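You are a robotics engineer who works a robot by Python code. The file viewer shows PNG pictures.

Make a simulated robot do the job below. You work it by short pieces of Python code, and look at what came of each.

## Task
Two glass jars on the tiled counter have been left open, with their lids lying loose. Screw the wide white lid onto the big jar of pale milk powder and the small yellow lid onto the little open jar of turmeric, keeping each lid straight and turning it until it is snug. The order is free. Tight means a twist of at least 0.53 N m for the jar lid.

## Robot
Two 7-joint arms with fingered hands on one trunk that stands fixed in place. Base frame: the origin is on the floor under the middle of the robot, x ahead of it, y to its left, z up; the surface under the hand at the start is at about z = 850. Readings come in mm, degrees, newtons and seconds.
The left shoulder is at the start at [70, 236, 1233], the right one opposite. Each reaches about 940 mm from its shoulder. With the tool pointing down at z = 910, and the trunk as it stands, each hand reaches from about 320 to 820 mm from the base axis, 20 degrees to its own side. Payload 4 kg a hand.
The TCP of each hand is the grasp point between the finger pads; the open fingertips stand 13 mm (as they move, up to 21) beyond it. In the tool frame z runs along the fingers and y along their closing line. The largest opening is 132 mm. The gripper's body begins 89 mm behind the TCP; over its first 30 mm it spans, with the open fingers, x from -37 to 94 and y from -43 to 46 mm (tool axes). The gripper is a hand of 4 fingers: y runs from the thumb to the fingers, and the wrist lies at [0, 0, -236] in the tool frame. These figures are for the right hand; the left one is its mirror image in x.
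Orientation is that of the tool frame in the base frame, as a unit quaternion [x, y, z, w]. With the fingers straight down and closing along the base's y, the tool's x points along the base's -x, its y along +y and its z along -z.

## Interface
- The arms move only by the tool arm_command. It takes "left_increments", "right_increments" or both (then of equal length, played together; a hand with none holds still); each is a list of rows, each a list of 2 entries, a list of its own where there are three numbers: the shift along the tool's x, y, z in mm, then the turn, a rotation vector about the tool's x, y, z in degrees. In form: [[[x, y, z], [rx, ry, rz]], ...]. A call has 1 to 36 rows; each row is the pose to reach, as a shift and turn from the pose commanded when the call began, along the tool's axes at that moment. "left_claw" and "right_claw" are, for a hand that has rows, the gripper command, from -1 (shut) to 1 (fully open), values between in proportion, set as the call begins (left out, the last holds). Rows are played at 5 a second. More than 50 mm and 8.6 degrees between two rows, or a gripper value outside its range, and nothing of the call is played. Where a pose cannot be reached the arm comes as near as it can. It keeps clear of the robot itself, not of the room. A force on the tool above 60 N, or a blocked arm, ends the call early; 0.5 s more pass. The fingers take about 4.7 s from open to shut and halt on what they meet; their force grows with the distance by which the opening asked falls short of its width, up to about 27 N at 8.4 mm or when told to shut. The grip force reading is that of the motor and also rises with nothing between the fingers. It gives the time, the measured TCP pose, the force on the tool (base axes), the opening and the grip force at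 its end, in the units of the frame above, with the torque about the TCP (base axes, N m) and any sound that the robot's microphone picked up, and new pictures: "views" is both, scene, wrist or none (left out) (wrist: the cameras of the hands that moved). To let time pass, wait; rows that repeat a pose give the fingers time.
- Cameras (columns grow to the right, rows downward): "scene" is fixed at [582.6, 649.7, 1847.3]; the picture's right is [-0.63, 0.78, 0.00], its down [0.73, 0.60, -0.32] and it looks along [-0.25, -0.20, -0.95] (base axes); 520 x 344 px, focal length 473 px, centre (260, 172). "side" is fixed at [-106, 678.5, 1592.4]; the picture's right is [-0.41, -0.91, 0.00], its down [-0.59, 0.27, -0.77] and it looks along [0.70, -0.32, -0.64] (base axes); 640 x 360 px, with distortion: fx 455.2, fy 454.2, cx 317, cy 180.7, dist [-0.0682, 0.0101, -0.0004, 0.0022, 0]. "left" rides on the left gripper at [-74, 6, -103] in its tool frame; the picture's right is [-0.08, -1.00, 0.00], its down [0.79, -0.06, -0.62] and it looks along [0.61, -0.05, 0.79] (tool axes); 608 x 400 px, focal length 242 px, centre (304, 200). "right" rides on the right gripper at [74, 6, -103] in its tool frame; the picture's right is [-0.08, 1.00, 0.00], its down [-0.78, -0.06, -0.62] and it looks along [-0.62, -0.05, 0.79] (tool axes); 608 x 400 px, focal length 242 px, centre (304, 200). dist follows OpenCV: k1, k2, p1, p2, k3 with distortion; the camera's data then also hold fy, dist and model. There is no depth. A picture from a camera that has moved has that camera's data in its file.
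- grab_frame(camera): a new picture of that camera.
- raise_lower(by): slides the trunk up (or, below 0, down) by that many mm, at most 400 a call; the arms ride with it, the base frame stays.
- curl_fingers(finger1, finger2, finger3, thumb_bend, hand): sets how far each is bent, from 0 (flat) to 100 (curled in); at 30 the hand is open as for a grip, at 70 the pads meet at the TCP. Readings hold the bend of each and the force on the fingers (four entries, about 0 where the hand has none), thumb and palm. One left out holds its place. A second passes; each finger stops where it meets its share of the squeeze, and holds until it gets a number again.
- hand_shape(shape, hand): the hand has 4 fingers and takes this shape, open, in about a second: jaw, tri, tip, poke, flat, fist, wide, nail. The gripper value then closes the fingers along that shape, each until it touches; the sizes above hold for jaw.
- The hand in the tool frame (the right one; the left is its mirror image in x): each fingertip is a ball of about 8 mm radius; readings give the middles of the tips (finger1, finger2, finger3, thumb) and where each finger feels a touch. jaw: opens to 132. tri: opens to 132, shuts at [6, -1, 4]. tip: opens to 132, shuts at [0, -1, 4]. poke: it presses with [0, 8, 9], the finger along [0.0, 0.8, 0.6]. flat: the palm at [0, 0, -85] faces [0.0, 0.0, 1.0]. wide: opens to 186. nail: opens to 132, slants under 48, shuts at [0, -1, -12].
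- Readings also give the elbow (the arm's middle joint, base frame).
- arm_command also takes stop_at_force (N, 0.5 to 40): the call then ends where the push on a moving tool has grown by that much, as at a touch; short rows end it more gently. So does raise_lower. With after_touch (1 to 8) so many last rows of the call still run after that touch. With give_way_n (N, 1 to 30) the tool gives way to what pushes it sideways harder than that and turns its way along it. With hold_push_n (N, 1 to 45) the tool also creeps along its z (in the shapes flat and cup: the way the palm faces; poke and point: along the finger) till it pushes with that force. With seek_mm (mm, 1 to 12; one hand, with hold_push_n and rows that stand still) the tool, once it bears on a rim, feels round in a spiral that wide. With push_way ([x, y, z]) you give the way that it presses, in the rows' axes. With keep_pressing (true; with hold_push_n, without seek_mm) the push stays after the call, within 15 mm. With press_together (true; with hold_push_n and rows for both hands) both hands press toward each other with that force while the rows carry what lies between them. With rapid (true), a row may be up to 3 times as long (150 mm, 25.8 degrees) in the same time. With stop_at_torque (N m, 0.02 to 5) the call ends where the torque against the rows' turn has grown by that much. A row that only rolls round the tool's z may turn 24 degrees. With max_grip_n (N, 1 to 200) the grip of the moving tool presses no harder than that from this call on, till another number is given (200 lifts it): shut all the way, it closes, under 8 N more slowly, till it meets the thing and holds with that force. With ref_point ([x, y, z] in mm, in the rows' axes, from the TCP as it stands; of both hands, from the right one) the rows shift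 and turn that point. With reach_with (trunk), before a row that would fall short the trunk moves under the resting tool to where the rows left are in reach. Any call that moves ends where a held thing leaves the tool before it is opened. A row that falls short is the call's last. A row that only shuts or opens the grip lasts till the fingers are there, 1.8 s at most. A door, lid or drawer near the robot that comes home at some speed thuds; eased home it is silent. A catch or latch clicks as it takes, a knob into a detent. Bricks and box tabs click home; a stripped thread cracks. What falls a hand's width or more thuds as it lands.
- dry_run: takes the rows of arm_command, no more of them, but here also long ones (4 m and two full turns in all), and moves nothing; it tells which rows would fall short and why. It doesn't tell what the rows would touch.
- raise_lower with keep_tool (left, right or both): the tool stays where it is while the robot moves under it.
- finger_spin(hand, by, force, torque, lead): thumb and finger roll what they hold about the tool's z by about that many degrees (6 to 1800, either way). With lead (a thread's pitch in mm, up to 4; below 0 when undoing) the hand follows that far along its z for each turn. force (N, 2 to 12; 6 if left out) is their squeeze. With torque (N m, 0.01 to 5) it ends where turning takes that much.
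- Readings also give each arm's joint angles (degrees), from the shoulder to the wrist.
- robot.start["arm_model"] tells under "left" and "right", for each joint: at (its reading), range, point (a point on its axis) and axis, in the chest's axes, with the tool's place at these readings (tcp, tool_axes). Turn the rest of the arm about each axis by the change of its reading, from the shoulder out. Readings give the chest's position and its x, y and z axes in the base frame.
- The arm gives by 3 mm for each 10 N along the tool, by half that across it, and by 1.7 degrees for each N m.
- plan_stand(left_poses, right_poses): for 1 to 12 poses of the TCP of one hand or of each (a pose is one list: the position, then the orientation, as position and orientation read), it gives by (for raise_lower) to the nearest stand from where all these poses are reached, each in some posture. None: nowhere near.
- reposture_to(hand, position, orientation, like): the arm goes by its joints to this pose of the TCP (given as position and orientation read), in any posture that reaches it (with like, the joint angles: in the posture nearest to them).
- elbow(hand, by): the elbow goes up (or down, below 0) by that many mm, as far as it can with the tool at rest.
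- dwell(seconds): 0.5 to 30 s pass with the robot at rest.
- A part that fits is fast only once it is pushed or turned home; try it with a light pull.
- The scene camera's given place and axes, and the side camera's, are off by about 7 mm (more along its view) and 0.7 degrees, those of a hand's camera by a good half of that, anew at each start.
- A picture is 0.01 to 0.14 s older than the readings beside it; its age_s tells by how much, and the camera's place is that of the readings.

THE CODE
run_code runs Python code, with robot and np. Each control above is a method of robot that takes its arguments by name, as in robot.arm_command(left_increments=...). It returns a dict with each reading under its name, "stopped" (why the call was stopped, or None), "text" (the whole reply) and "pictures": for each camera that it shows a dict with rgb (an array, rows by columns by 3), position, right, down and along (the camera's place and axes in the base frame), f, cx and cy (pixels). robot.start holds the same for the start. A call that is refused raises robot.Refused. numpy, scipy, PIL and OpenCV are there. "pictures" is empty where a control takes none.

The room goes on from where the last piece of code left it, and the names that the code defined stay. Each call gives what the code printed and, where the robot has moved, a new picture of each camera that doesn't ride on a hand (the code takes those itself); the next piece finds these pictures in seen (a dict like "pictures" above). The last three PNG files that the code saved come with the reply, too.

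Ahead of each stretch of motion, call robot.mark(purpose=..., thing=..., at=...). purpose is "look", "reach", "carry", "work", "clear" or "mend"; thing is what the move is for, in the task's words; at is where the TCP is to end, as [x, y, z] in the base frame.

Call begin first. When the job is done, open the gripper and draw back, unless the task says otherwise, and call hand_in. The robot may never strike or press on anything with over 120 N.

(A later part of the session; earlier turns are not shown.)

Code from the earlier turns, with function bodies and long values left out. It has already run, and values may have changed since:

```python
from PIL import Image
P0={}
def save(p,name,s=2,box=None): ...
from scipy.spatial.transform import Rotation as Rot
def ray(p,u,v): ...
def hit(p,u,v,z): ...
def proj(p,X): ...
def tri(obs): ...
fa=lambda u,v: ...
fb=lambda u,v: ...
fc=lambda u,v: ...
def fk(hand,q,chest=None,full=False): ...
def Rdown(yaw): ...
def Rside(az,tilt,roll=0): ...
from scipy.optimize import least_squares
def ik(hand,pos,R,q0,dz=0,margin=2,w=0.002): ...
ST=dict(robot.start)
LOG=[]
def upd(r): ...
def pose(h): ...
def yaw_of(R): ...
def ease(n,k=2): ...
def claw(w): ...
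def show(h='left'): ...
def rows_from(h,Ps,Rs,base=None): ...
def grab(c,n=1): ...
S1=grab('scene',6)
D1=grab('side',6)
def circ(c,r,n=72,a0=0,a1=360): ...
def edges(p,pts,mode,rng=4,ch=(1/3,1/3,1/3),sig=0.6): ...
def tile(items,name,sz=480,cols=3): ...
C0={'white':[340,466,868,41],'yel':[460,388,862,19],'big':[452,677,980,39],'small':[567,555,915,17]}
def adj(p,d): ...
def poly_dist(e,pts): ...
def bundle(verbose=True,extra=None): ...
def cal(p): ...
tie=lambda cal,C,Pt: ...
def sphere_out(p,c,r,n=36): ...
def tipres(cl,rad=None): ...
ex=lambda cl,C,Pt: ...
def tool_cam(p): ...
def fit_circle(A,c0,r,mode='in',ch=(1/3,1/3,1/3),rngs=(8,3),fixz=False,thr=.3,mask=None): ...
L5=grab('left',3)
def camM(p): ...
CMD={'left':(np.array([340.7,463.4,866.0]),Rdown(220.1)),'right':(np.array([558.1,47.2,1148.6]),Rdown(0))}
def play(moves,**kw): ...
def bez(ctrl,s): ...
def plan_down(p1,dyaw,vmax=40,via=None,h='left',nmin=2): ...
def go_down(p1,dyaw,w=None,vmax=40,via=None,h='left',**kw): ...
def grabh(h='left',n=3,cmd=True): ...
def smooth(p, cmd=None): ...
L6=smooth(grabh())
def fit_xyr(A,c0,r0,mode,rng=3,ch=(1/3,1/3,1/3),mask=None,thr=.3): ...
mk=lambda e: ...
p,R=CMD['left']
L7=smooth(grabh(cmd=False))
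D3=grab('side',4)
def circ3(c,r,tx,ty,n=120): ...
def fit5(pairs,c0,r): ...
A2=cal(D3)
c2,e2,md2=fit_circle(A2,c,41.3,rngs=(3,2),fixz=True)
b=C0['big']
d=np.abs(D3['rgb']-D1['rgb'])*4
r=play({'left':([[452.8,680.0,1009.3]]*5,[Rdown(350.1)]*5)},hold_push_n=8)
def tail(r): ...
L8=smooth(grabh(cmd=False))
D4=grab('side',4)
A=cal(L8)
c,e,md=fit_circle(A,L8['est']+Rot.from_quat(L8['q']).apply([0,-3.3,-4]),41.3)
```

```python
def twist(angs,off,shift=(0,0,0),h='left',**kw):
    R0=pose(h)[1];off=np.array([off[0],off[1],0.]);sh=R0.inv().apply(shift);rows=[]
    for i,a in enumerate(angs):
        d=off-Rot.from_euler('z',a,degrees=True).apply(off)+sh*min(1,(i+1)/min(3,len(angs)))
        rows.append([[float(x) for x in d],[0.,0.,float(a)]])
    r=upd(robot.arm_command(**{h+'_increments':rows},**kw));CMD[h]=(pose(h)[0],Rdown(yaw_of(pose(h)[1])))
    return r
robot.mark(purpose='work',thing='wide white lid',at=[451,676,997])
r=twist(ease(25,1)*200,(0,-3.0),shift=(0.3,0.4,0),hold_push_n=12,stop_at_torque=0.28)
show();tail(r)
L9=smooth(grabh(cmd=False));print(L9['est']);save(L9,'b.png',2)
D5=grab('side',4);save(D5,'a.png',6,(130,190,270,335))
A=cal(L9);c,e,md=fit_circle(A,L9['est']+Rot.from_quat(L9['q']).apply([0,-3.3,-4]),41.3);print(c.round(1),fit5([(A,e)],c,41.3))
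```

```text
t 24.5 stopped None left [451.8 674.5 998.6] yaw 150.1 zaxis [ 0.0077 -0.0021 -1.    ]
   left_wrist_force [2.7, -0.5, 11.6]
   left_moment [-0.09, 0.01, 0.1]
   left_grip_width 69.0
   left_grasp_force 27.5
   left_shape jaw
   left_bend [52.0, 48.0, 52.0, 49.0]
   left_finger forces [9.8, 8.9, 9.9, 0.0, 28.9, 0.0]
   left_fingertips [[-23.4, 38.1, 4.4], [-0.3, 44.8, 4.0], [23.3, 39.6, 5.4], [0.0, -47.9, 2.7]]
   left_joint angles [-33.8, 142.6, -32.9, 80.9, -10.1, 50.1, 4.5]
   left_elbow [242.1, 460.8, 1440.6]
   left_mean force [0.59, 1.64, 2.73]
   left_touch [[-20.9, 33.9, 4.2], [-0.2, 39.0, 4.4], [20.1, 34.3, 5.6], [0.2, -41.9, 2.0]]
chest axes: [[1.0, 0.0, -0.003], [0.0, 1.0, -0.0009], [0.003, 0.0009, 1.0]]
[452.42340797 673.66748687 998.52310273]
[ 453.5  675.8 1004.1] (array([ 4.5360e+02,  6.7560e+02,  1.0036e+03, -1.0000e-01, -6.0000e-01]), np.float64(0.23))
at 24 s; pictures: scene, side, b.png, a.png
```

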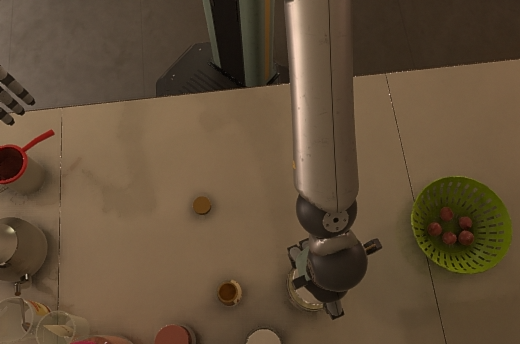

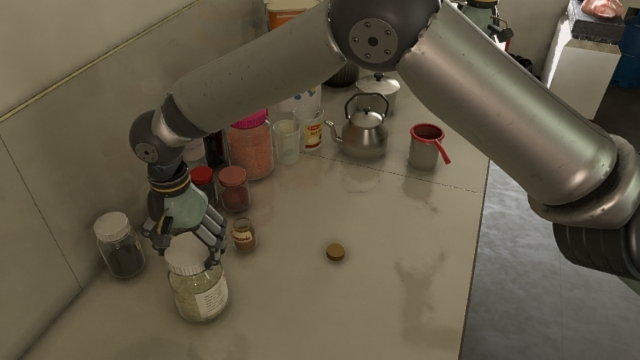

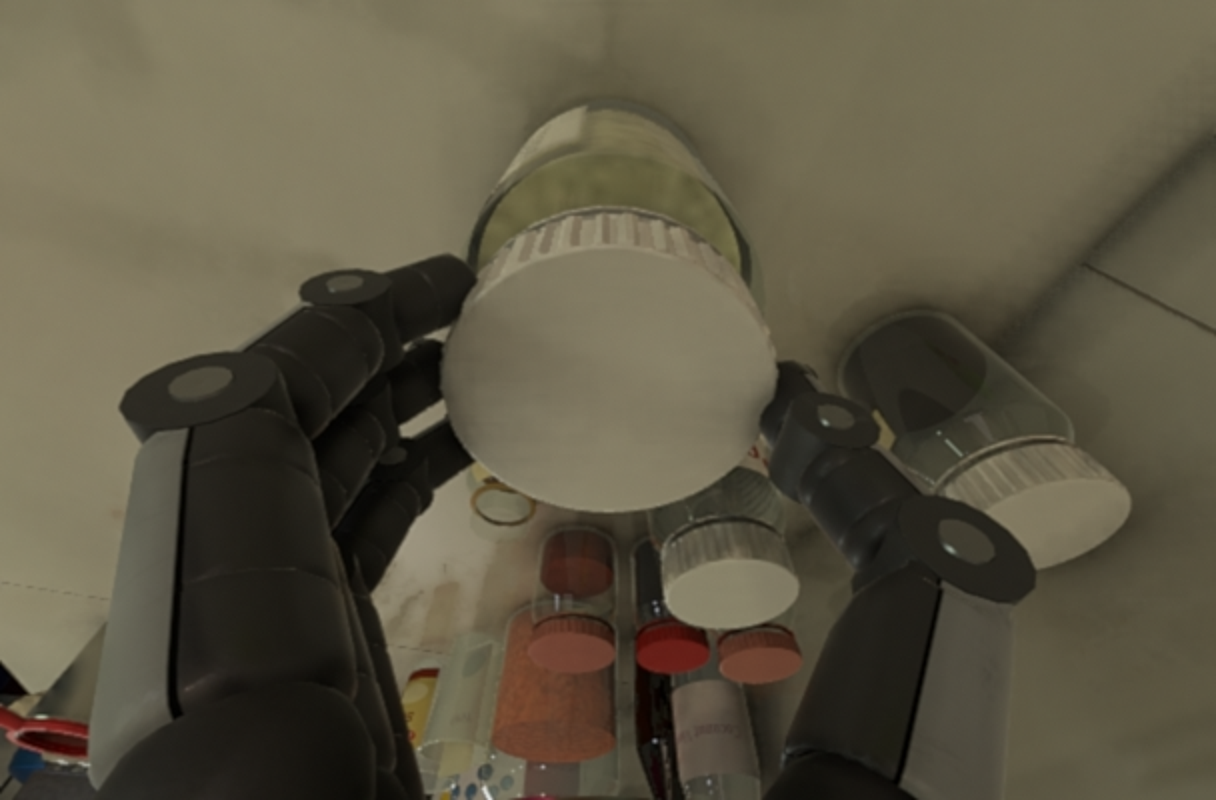

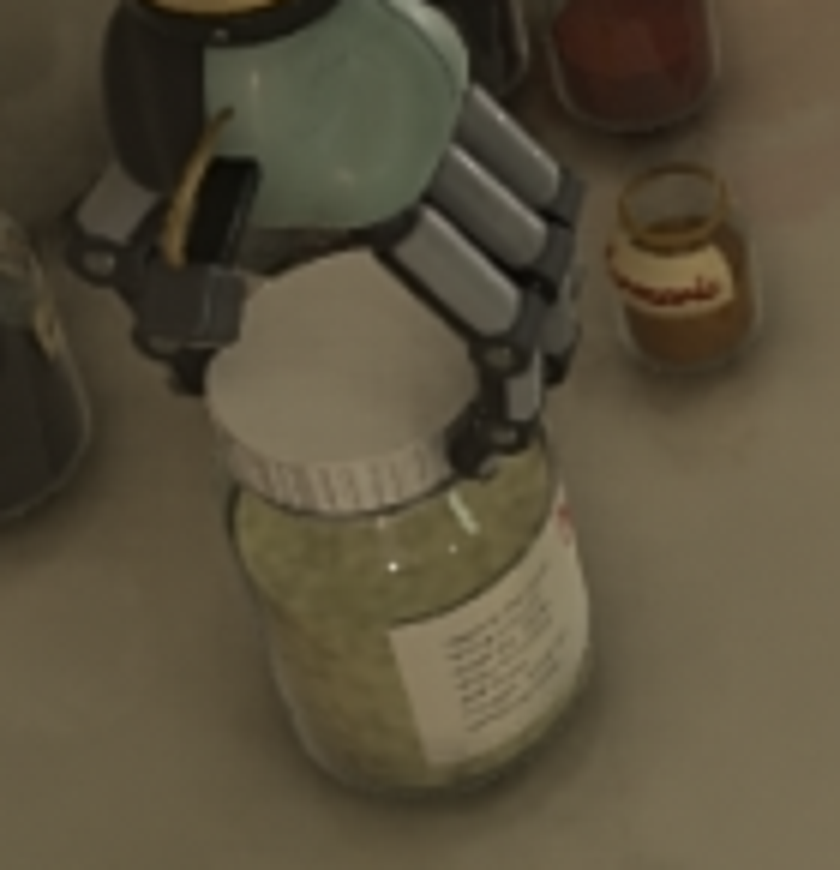

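```python
r=twist(np.linspace(0,90,16)[1:],(0,-2.6),shift=(0.3,0,0),hold_push_n=22,stop_at_torque=0.3)
show();tail(r)
L10=smooth(grabh(cmd=False));print(L10['est']);save(L10,'b.png',2)
D6=grab('side',4);save(D6,'a.png',6,(130,190,270,335))
A=cal(L10);c,e,md=fit_circle(A,L10['est']+Rot.from_quat(L10['q']).apply([0,-3.3,-5]),41.3);print(c.round(1),fit5([(A,e)],c,41.3))
```

```text
t 27.8 stopped stopped in row 13 (left hand): the torque grew by the amount asked; the commanded pose is now the measured one left [449.2 676.2 998. ] yaw 77.7 zaxis [-0.0019 -0.0041 -1.    ]
   left_wrist_force [-1.6, -1.6, 5.4]
   left_moment [0.05, 0.12, 0.01]
   left_grip_width 69.1
   left_grasp_force 27.0
   left_shape jaw
   left_bend [52.0, 48.0, 52.0, 49.0]
   left_finger forces [9.9, 9.4, 9.8, 0.0, 27.3, 0.0]
   left_fingertips [[-23.3, 39.4, 4.8], [-0.3, 44.8, 4.0], [23.3, 39.6, 5.4], [0.0, -47.9, 2.7]]
   left_joint angles [-39.4, 148.2, -42.9, 80.5, 12.1, 50.4, -53.9]
   left_elbow [266.5, 441.4, 1434.8]
   left_mean force [0.59, 1.64, 2.73]
   left_touch [[-20.7, 34.0, 4.6], [0.0, 38.7, 3.7], [19.8, 34.2, 5.4], [0.3, -42.3, 2.1]]
stopped in row 13 (left hand): the torque grew by the amount asked; the commanded pose is now the measured one
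[449.89377926 675.71241721 997.85708199]
[ 452.   674.7 1003.1] (array([ 4.5200e+02,  6.7470e+02,  1.0029e+03, -4.0000e-01,  0.0000e+00]), np.float64(0.32))
at 28 s; pictures: scene, side, b.png, a.png
```

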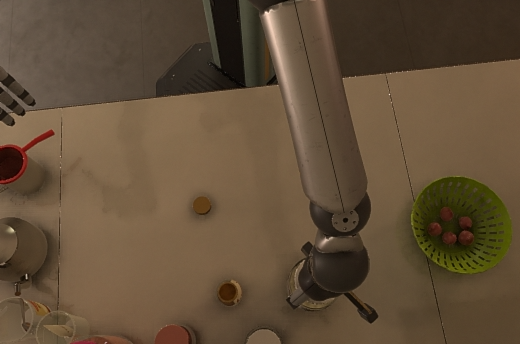

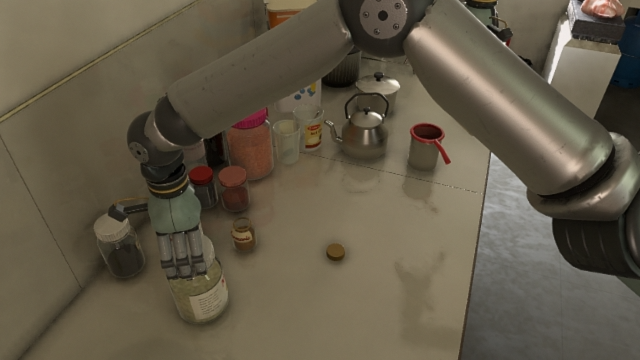

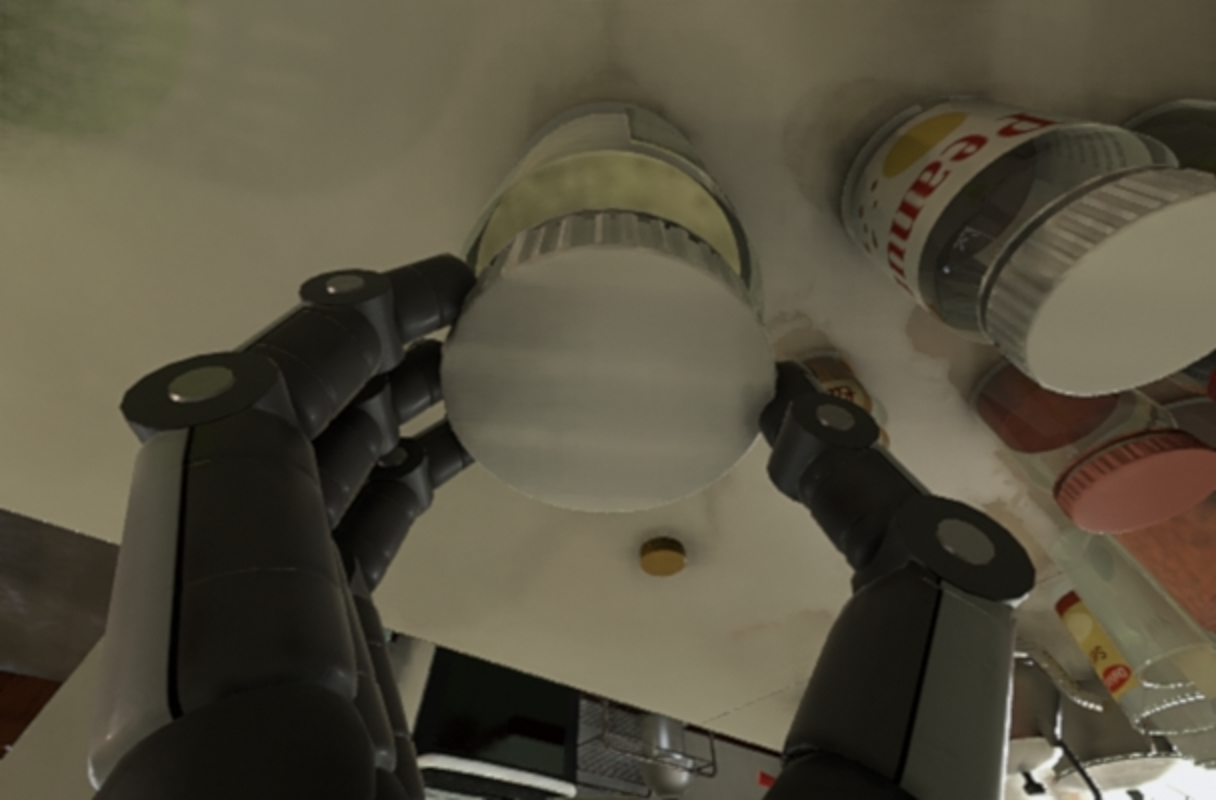

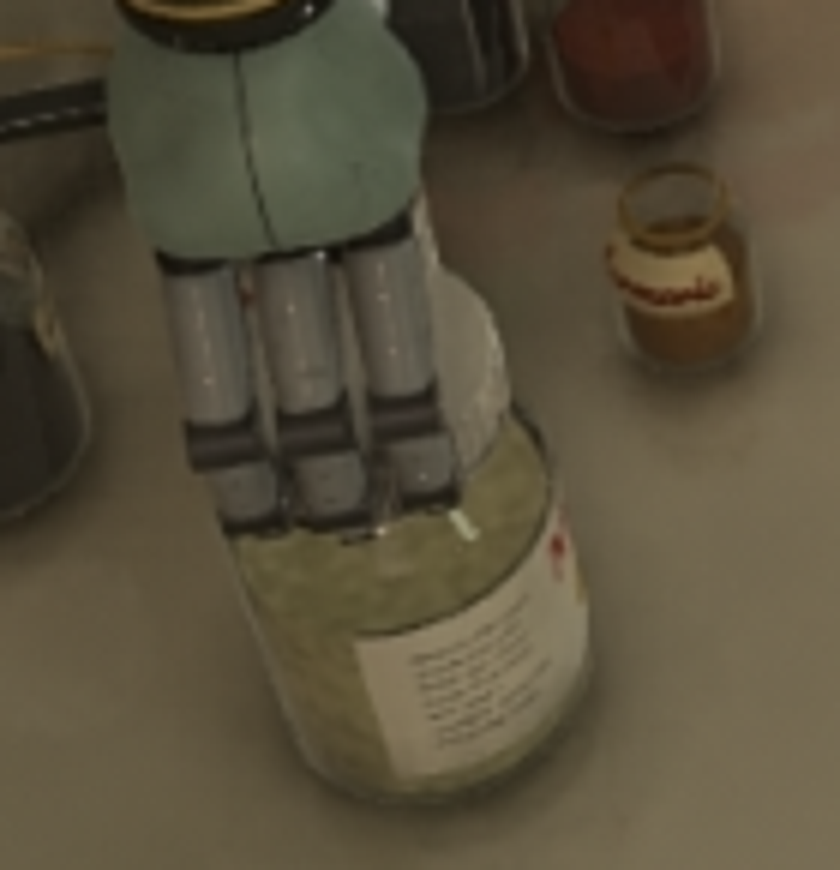

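```python
from scipy.spatial.transform import Slerp
def plan_free(h,p1,R1,n,via=None,k=2,srot=None):
    p0,R0=CMD[h];s=ease(n,k);sl=Slerp([0,1],Rot.concatenate([R0,R1]));ctrl=[p0]+list(via or [])+[p1]
    return [bez(ctrl,x) for x in s],[sl(float(np.clip(x,0,1))) for x in s]
def dry(moves):
    return robot.dry_run(**{h+'_increments':rows_from(h,Ps,Rs,CMD[h]) for h,(Ps,Rs) in moves.items()})['text']
print('strainer handle',tri([(cal(S1),53,132),(cal(D1),449,162),(cal(P0['right']),309,68)]))
for H,az,tl in [((410,340,940),72,12),((420,380,945),72,12),((430,410,950),72,15),((420,380,945),65,10),((400,310,940),72,8)]:
    R1=Rside(az,tl);mv=plan_free('right',H,R1,20,via=[[470,150,1100]])
    print(H,az,tl,np.degrees((CMD['right'][1].inv()*R1).magnitude()).round(),dry({'right':mv}))
    q=ST['right_joint angles']
    for p,R in list(zip(*mv))[1::3]:
        q,e=ik('right',p,R,q,w=0.01)
    print(q.round(),round(e,1),fk('right',q,full=True)[2][3:6].round().tolist())
```

```text
strainer handle (array([540.4543428 ,  54.81016412, 931.07957674]), [2.7, 1.1, 3.1])
(410, 340, 940) 72 12 126.0 every row is in reach
right fingertips at the last pose, as now bent (base frame): [[481.0, 325.0, 963.0], [480.0, 321.0, 940.0], [478.0, 316.0, 918.0], [338.0, 366.0, 941.0]]
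[ 45.   6. -88. 100.   2. -25. 136.] 0.0 [[316.0, -242.0, 987.0], [333.0, 40.0, 984.0], [334.0, 118.0, 992.0]]
(420, 380, 945) 72 12 126.0 every row is in reach
right fingertips at the last pose, as now bent (base frame): [[491.0, 365.0, 968.0], [490.0, 361.0, 945.0], [488.0, 356.0, 923.0], [348.0, 406.0, 945.0]]
[ 47.  -1. -88.  92.   1. -24. 138.] 0.0 [[323.0, -202.0, 997.0], [343.0, 80.0, 991.0], [344.0, 158.0, 997.0]]
(430, 410, 950) 72 15 124.0 every row is in reach
right fingertips at the last pose, as now bent (base frame): [[502.0, 396.0, 972.0], [500.0, 391.0, 950.0], [498.0, 385.0, 928.0], [358.0, 436.0, 950.0]]
[ 52.  -6. -89.  86.  -2. -25. 144.] 0.0 [[338.0, -169.0, 1021.0], [358.0, 112.0, 1013.0], [355.0, 191.0, 1014.0]]
(420, 380, 945) 65 10 131.0 every row is in reach
right fingertips at the last pose, as now bent (base frame): [[489.0, 356.0, 968.0], [487.0, 352.0, 945.0], [485.0, 348.0, 923.0], [352.0, 414.0, 946.0]]
[ 45.  -2. -92.  92.  14. -29. 134.] 0.0 [[312.0, -191.0, 987.0], [310.0, 90.0, 973.0], [317.0, 167.0, 989.0]]
(400, 310, 940) 72 8 127.0 every row is in reach
right fingertips at the last pose, as now bent (base frame): [[471.0, 294.0, 963.0], [470.0, 291.0, 941.0], [469.0, 288.0, 918.0], [328.0, 336.0, 941.0]]
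[ 39.  11. -86. 104.   5. -20. 130.] 0.0 [[291.0, -273.0, 966.0], [316.0, 8.0, 965.0], [323.0, 85.0, 975.0]]
at 28 s; pictures: scene, side
```

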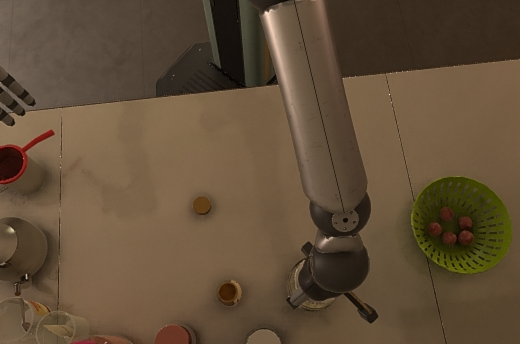

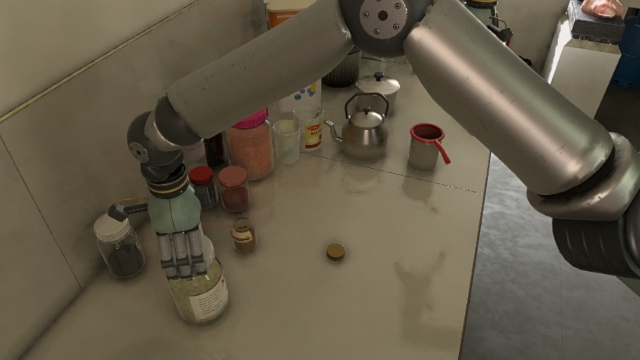

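```python
CMD['left']=(np.array([449.6,675.9,998.0]),Rdown(77.7))
BIGZ=998.0
robot.mark(purpose='carry',thing='big jar of milk powder',at=[408,352,1040])
r=go_down([449.6,675.9,1015],0,vmax=7)
show();tail(r)
D7=grab('side',4);save(D7,'a.png',6,(130,190,270,335))
L11=smooth(grabh());A=cal(L11);c,e,md=fit_circle(A,L11['est']+Rot.from_quat(L11['q']).apply([0,-3.3,-5]),41.3);print(L11['est'],c.round(1),fit5([(A,e)],c,41.3))
```

```text
t 29.0 stopped None left [ 449.   676.6 1009.8] yaw 77.5 zaxis [-3.0e-04 -2.8e-03 -1.0e+00]
   left_wrist_force [-0.3, -0.9, -12.2]
   left_moment [0.03, 0.02, 0.0]
   left_grip_width 69.2
   left_grasp_force 26.6
   left_shape jaw
   left_bend [51.0, 48.0, 51.0, 49.0]
   left_finger forces [9.8, 8.9, 9.4, 0.1, 27.1, 0.0]
   left_fingertips [[-23.3, 39.4, 4.8], [0.6, 45.0, 5.0], [23.3, 39.6, 5.4], [0.0, -47.9, 2.7]]
   left_joint angles [-35.2, 147.1, -39.8, 81.4, 2.8, 51.7, -60.0]
   left_elbow [248.9, 441.4, 1446.3]
   left_mean force [0.59, 1.64, 2.73]
   left_touch [[-21.6, 33.5, 4.7], [-0.2, 40.1, 5.1], [20.1, 33.6, 4.1], [0.2, -42.3, 1.1]]
chest axes: [[1.0, 0.0, -0.0041], [0.0, 1.0, -0.0038], [0.0041, 0.0038, 1.0]]
[ 449.72573321  676.2134873  1013.40493651] [ 451.8  675.6 1017.7] (array([ 4.5150e+02,  6.7570e+02,  1.0176e+03, -3.0000e-01, -9.0000e-01]), np.float64(0.32))
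at 30 s; pictures: scene, side, a.png
```

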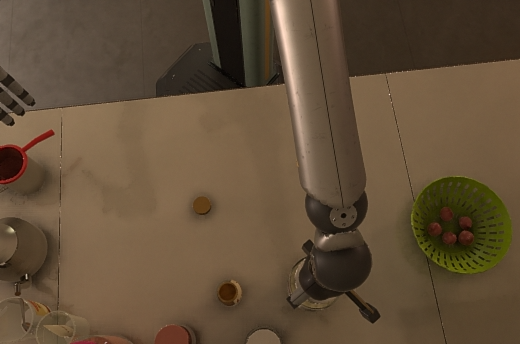

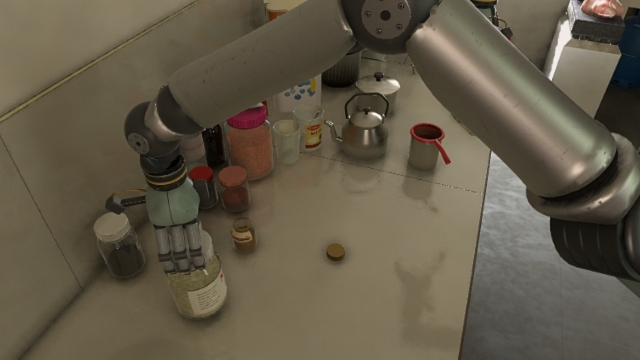

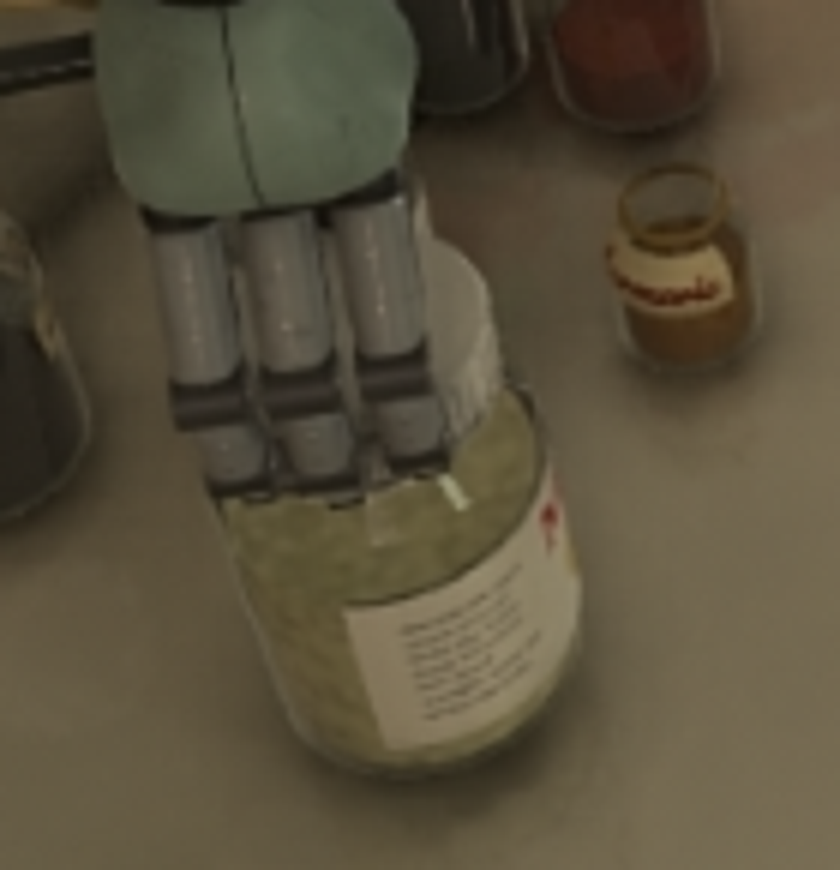

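```python
H=np.array([410,350,940.]);RH=Rside(72,10);dH=np.array([np.cos(np.radians(72)),np.sin(np.radians(72)),0])
mr=plan_free('right',H,RH,19,via=[[470,150,1100]])
N=24
mr=(mr[0]+[mr[0][-1]]*(N-19),mr[1]+[mr[1][-1]]*(N-19))
RL=Rdown(90);tl=H+2*dH-RL.apply([0,-2.5,0]);tl[2]=1040
ml=plan_free('left',tl,RL,N,via=[[452,650,1045],tl+170*dH],k=4)
print(dry({'left':ml,'right':mr}))
for i in range(13,N):
    print(i,mr[1][i].inv().apply(ml[0][i]-[0,0,100]-mr[0][i]).round())
print(max(np.degrees((a.inv()*b).magnitude()) for a,b in zip(mr[1][:-1],mr[1][1:])))
```

```text
every row is in reach
left fingertips at the last pose, as now bent (base frame): [[370.0, 375.0, 1034.0], [364.0, 352.0, 1034.0], [370.0, 329.0, 1034.0], [457.0, 352.0, 1036.0]]
right fingertips at the last pose, as now bent (base frame): [[481.0, 334.0, 963.0], [480.0, 331.0, 940.0], [479.0, 327.0, 918.0], [338.0, 376.0, 941.0]]
13 [ 49.  11. 271.]
14 [ 33.  -4. 230.]
15 [ 21. -12. 187.]
16 [ 16. -13. 141.]
17 [ 14.  -9. 104.]
18 [13. -5. 73.]
19 [ 9. -4. 50.]
20 [ 5. -3. 31.]
21 [ 3. -3. 16.]
22 [ 1. -2.  6.]
23 [ 0. -2.  1.]
7.439884211005332
at 30 s; pictures: scene, side
```

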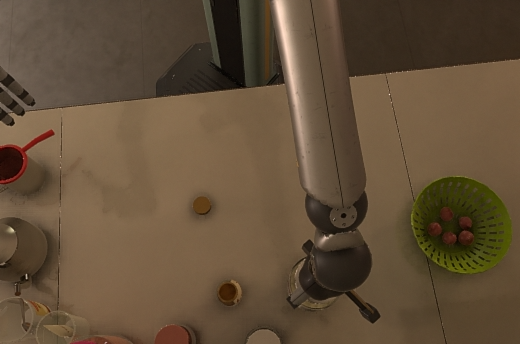

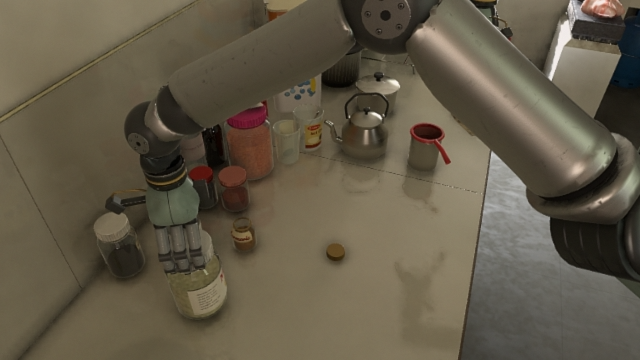

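```python
r=play({'left':ml,'right':mr})
show();show('right');tail(r)
R1p=grabh('right');save(R1p,'a.png',2);L12=smooth(grabh());save(L12,'b.png',2)
```

```text
t 35.3 stopped None left [ 407.3  353.3 1039.5] yaw 90.0 zaxis [-0.0014 -0.0042 -1.    ]
   left_wrist_force [-0.8, -0.2, -10.8]
   left_moment [0.05, 0.01, 0.01]
   left_grip_width 69.3
   left_grasp_force 26.8
   left_shape jaw
   left_bend [51.0, 48.0, 51.0, 49.0]
   left_finger forces [9.8, 8.8, 9.4, 0.0, 27.4, 0.1]
   left_fingertips [[-23.3, 39.4, 4.8], [0.6, 45.0, 5.0], [23.3, 39.6, 5.4], [-0.5, -46.9, 2.8]]
   left_joint angles [-15.6, 132.3, 16.1, 127.9, -59.3, 28.3, -32.1]
   left_elbow [162.5, 485.7, 1457.7]
   left_mean force [0.59, 1.64, 2.73]
   left_touch [[-21.2, 34.6, 5.0], [0.1, 39.8, 5.7], [20.2, 34.3, 4.7], [0.2, -41.1, 1.6]]
t 35.3 stopped None right [405.9 349.3 941.5] yaw -108.0 zaxis [ 0.3035  0.9359 -0.1787]
   right_wrist_force [0.5, 0.6, 0.6]
   right_moment [0.01, -0.02, -0.02]
   right_grip_width 132.0
   right_grasp_force 0.0
   right_shape jaw
   right_bend [30.0, 30.0, 30.0, 30.0]
   right_finger forces [0.1, 0.0, 0.0, 0.0, 0.0, 0.0]
   right_fingertips [[22.8, 74.4, 5.0], [0.6, 74.5, 4.6], [-22.4, 73.3, 4.5], [-0.1, -74.8, 4.1]]
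   right_joint angles [44.3, 4.7, -89.0, 97.9, 4.8, -23.0, 134.6]
   right_elbow [313.7, -231.9, 987.7]
   right_mean force [-0.03, 0.14, 0.38]
chest axes: [[1.0, 0.0, -0.0034], [0.0, 1.0, -0.0023], [0.0034, 0.0023, 1.0]]
at 35 s; pictures: scene, side, a.png, b.png
```

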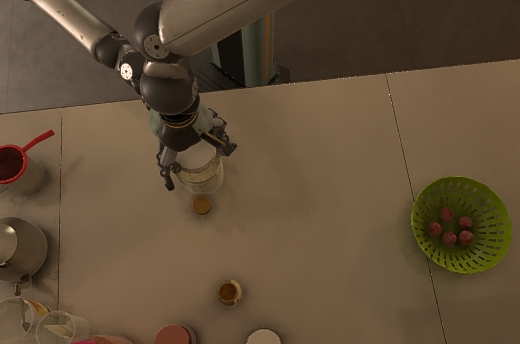

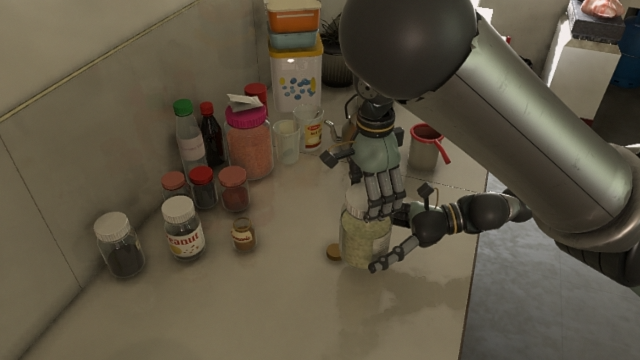

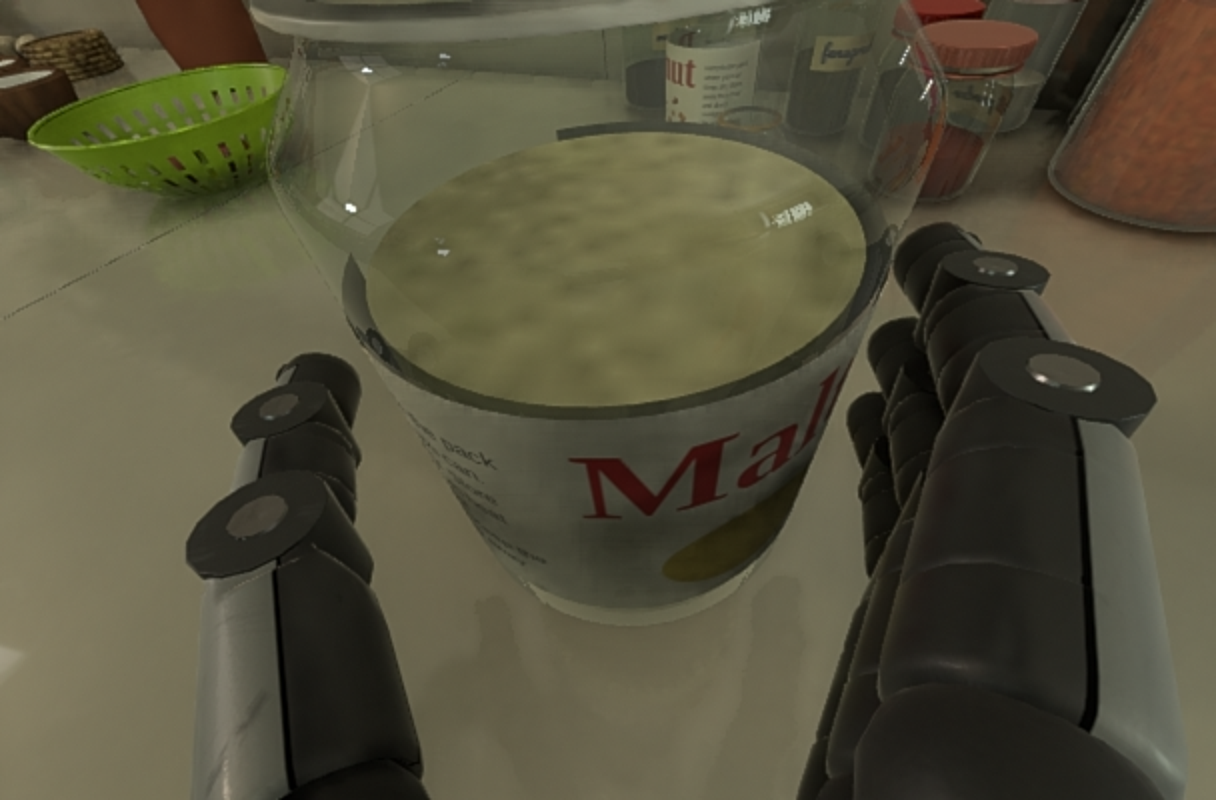

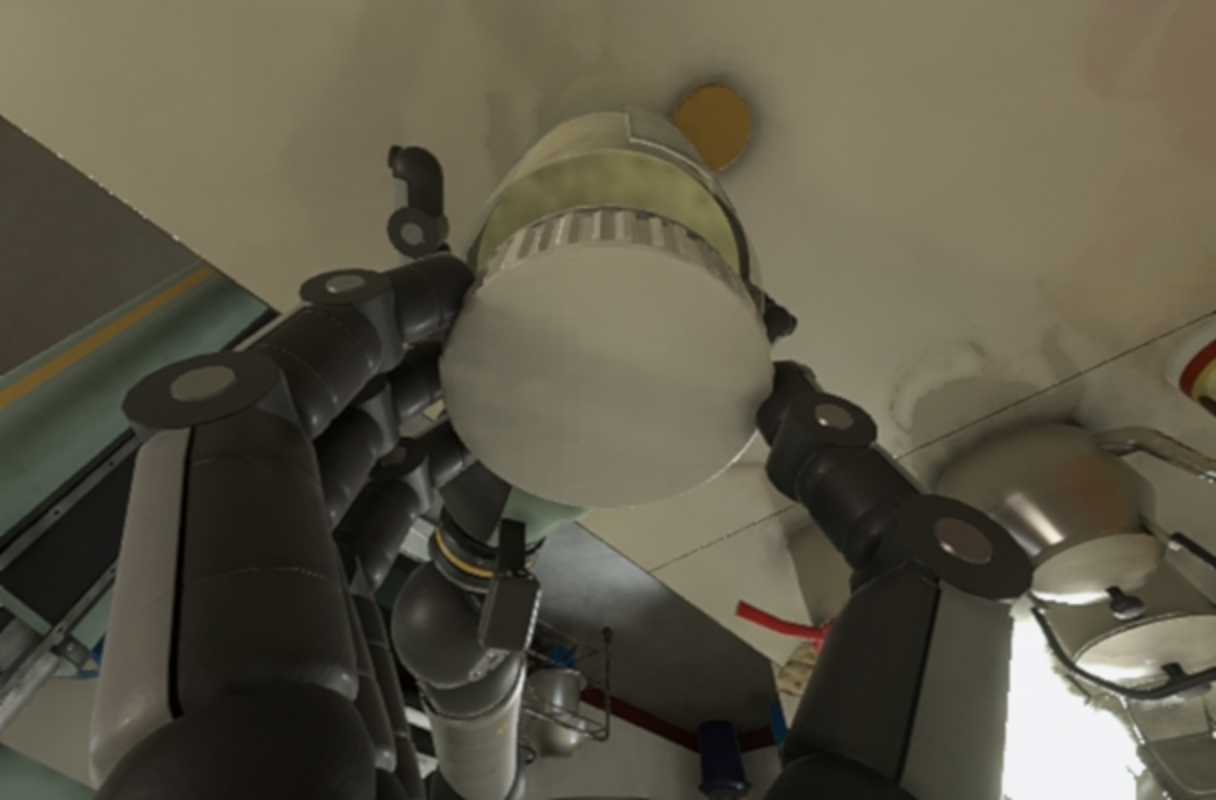

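```python
Z=[[[0.,0.,0.],[0.,0.,0.]]]
robot.mark(purpose='reach',thing='big jar of milk powder',at=[410,350,940])
r=upd(robot.arm_command(right_increments=Z,right_claw=-1))
show();show('right');tail(r)
R2p=grabh('right');save(R2p,'a.png',2)
```

```text
t 38.4 stopped None left [ 406.9  353.5 1039.5] yaw 89.8 zaxis [-0.0042 -0.0042 -1.    ]
   left_wrist_force [-1.5, -0.5, -11.1]
   left_moment [0.04, 0.18, -0.1]
   left_grip_width 69.3
   left_grasp_force 27.5
   left_shape jaw
   left_bend [51.0, 48.0, 51.0, 49.0]
   left_finger forces [10.5, 9.2, 9.6, 0.0, 26.9, 0.0]
   left_fingertips [[-23.3, 39.4, 4.8], [0.6, 45.0, 5.0], [23.3, 39.6, 5.4], [-0.5, -46.9, 2.8]]
   left_joint angles [-15.7, 132.5, 16.1, 127.8, -59.3, 28.5, -32.3]
   left_elbow [162.5, 485.7, 1457.7]
   left_mean force [-1.0, 0.09, -10.58]
   left_touch [[-20.4, 34.0, 4.9], [-0.3, 40.4, 4.6], [19.7, 34.8, 4.5], [0.0, -42.0, 2.4]]
t 38.4 stopped None right [406.3 349.3 941.5] yaw -107.9 zaxis [ 0.3023  0.9365 -0.1778]
   right_wrist_force [1.7, 0.2, 0.8]
   right_moment [0.06, 0.03, 0.1]
   right_grip_width 88.9
   right_grasp_force 26.8
   right_shape jaw
   right_bend [42.0, 42.0, 42.0, 44.0]
   right_finger forces [9.4, 8.2, 8.8, 0.1, 24.8, 0.0]
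   right_fingertips [[23.2, 53.1, 5.3], [0.2, 53.6, 5.4], [-23.4, 54.5, 5.0], [-0.4, -51.7, 3.9]]
   right_joint angles [44.4, 4.7, -88.9, 97.8, 4.6, -22.7, 134.8]
   right_elbow [313.6, -232.5, 985.4]
   right_mean force [0.78, 0.08, -0.09]
   right_touch [[23.2, 47.6, 4.4], [-0.3, 49.1, 5.3], [-22.6, 48.5, 5.2], [0.2, -45.2, 4.9]]
chest axes: [[1.0, 0.0, -0.0035], [0.0, 1.0, -0.0024], [0.0035, 0.0024, 1.0]]
at 38 s; pictures: scene, side, a.png
```

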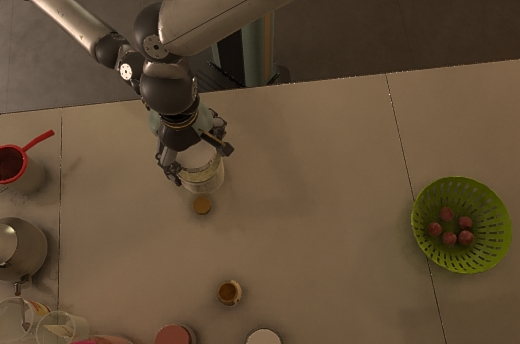

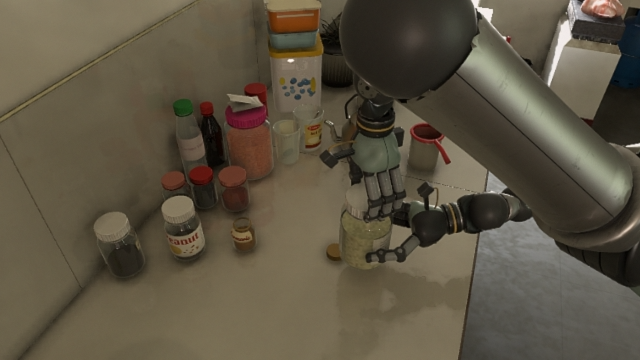

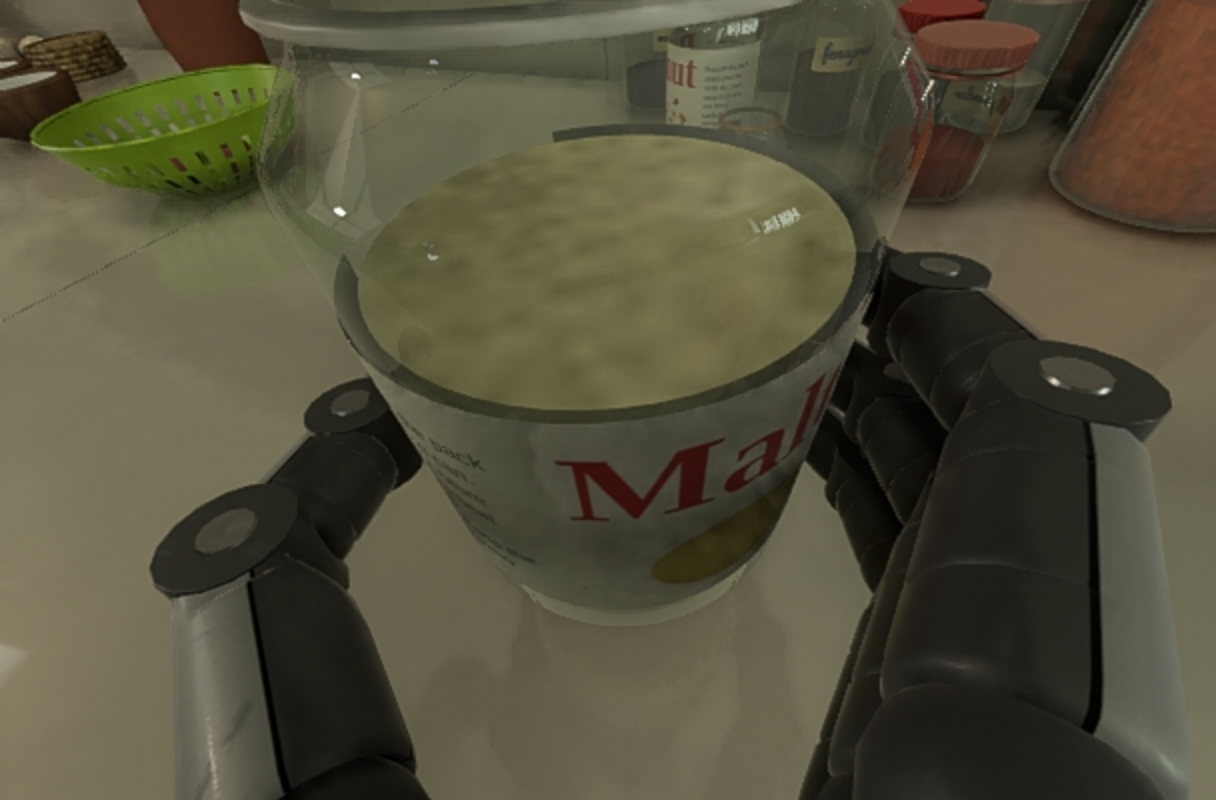

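```python
robot.mark(purpose='work',thing='wide white lid',at=[408,353,1038])
cl=CMD['left']
r=twist(np.arange(1,19)*2.0,(0,-2.2),stop_at_torque=0.88)
show();show('right');tail(r)
R3p=grabh('right');save(R3p,'a.png',2);L13=smooth(grabh());save(L13,'b.png',2)
```

```text
t 43.4 stopped stopped in row 10 (left hand): the torque grew by the amount asked; the commanded pose is now the measured one left [ 407.4  352.9 1039.7] yaw 74.2 zaxis [-0.0064 -0.0048 -1.    ]
   left_wrist_force [-0.9, 0.4, -12.1]
   left_moment [0.05, 0.08, 0.28]
   left_grip_width 69.4
   left_grasp_force 26.8
   left_shape jaw
   left_bend [51.0, 47.0, 51.0, 49.0]
   left_finger forces [9.8, 9.2, 10.2, 0.0, 27.6, 0.0]
   left_fingertips [[-23.3, 39.4, 4.8], [0.6, 45.0, 5.0], [23.3, 39.6, 5.4], [-0.5, -46.9, 2.8]]
   left_joint angles [-15.4, 133.6, 15.2, 127.8, -57.9, 28.8, -47.6]
   left_elbow [161.9, 482.1, 1464.0]
   left_mean force [-1.0, 0.09, -10.58]
   left_touch [[-20.2, 34.3, 4.4], [0.2, 40.2, 4.8], [19.9, 35.1, 5.4], [0.1, -41.2, 3.2]]
t 43.4 stopped stopped in row 10 (left hand): the torque grew by the amount asked; the commanded pose is now the measured one right [406.2 350.4 942.4] yaw -110.0 zaxis [ 0.3353  0.9244 -0.1816]
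   right_wrist_force [0.7, -0.4, 0.5]
   right_moment [0.01, -0.04, -0.27]
   right_grip_width 87.4
   right_grasp_force 27.5
   right_shape jaw
   right_bend [43.0, 42.0, 42.0, 45.0]
   right_finger forces [8.8, 7.2, 8.7, 0.0, 24.0, 0.0]
   right_fingertips [[23.2, 53.1, 5.3], [0.1, 53.7, 4.9], [-23.4, 54.5, 5.0], [-0.2, -53.6, 3.8]]
   right_joint angles [43.3, 4.3, -89.2, 98.3, 7.0, -25.0, 133.3]
   right_elbow [308.1, -230.5, 979.2]
   right_mean force [0.78, 0.08, -0.09]
   right_touch [[22.5, 47.7, 4.0], [-0.3, 48.2, 5.1], [-23.3, 48.5, 4.3], [-0.3, -45.6, 5.6]]
stopped in row 10 (left hand): the torque grew by the amount asked; the commanded pose is now the measured one
at 43 s; pictures: scene, side, a.png, b.png
```

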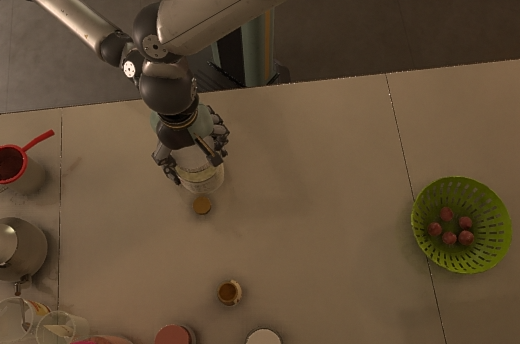

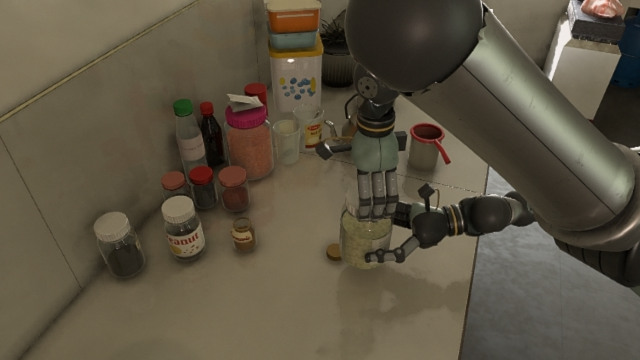

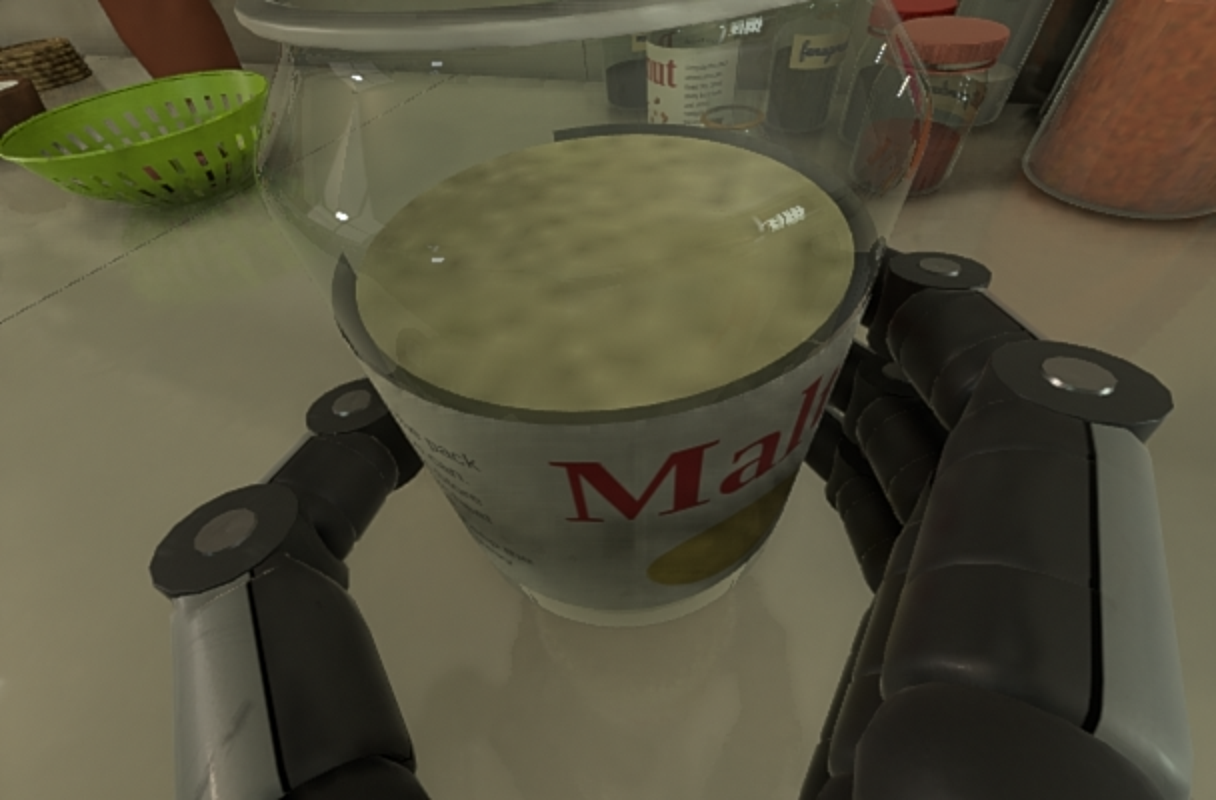

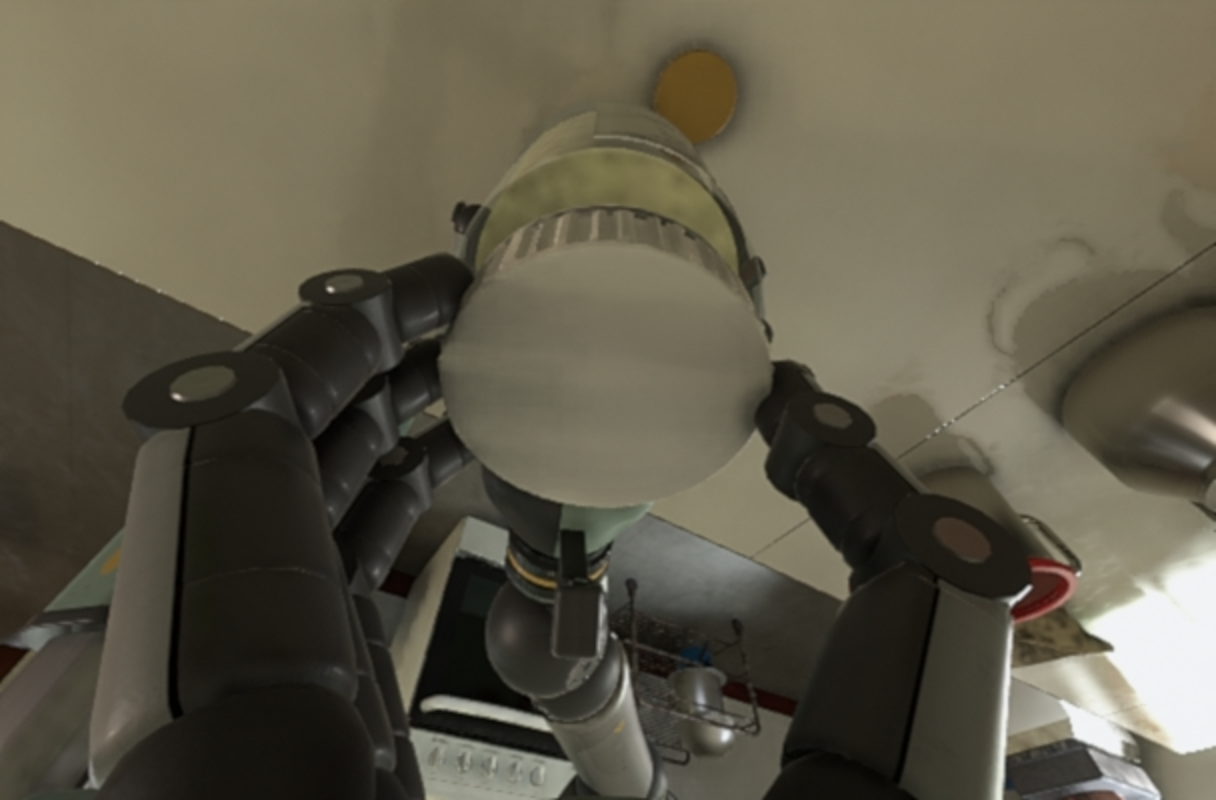

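```python
r=twist([1.5,3.0],(0,-2.0))
for h in('left','right'):print(h,ST[h+'_position'],round(yaw_of(pose(h)[1]),1),ST[h+'_wrist_force'],ST[h+'_moment'])
tail(r)
L14=smooth(grabh());R4p=grabh('right')
W=Image.new('RGB',(1400,1000))
for i,P in enumerate((L13,L14)):
    W.paste(Image.fromarray(P['rgb'].astype(np.uint8)).crop((234,40,374,140)).resize((700,500),Image.BICUBIC),(700*i,0))
D8=grab('side',4)
W.paste(Image.fromarray(D8['rgb'].astype(np.uint8)).crop((310,170,450,270)).resize((700,500),Image.BICUBIC),(0,500))
W.paste(Image.fromarray(R4p['rgb'].astype(np.uint8)).crop((110,0,460,250)).resize((700,500),Image.BICUBIC),(700,500))
W.save('a.png')
```

```text
left [407.8, 353.1, 1038.8] 71.9 [0.5, 0.1, -12.0] [0.06, 0.03, 0.78]
right [408.3, 349.0, 940.2] -110.8 [-1.3, 0.5, 0.3] [-0.01, -0.11, -0.79]
chest axes: [[1.0, 0.0, -0.0034], [0.0, 1.0, -0.0024], [0.0034, 0.0024, 1.0]]
at 45 s; pictures: scene, side, a.png
```

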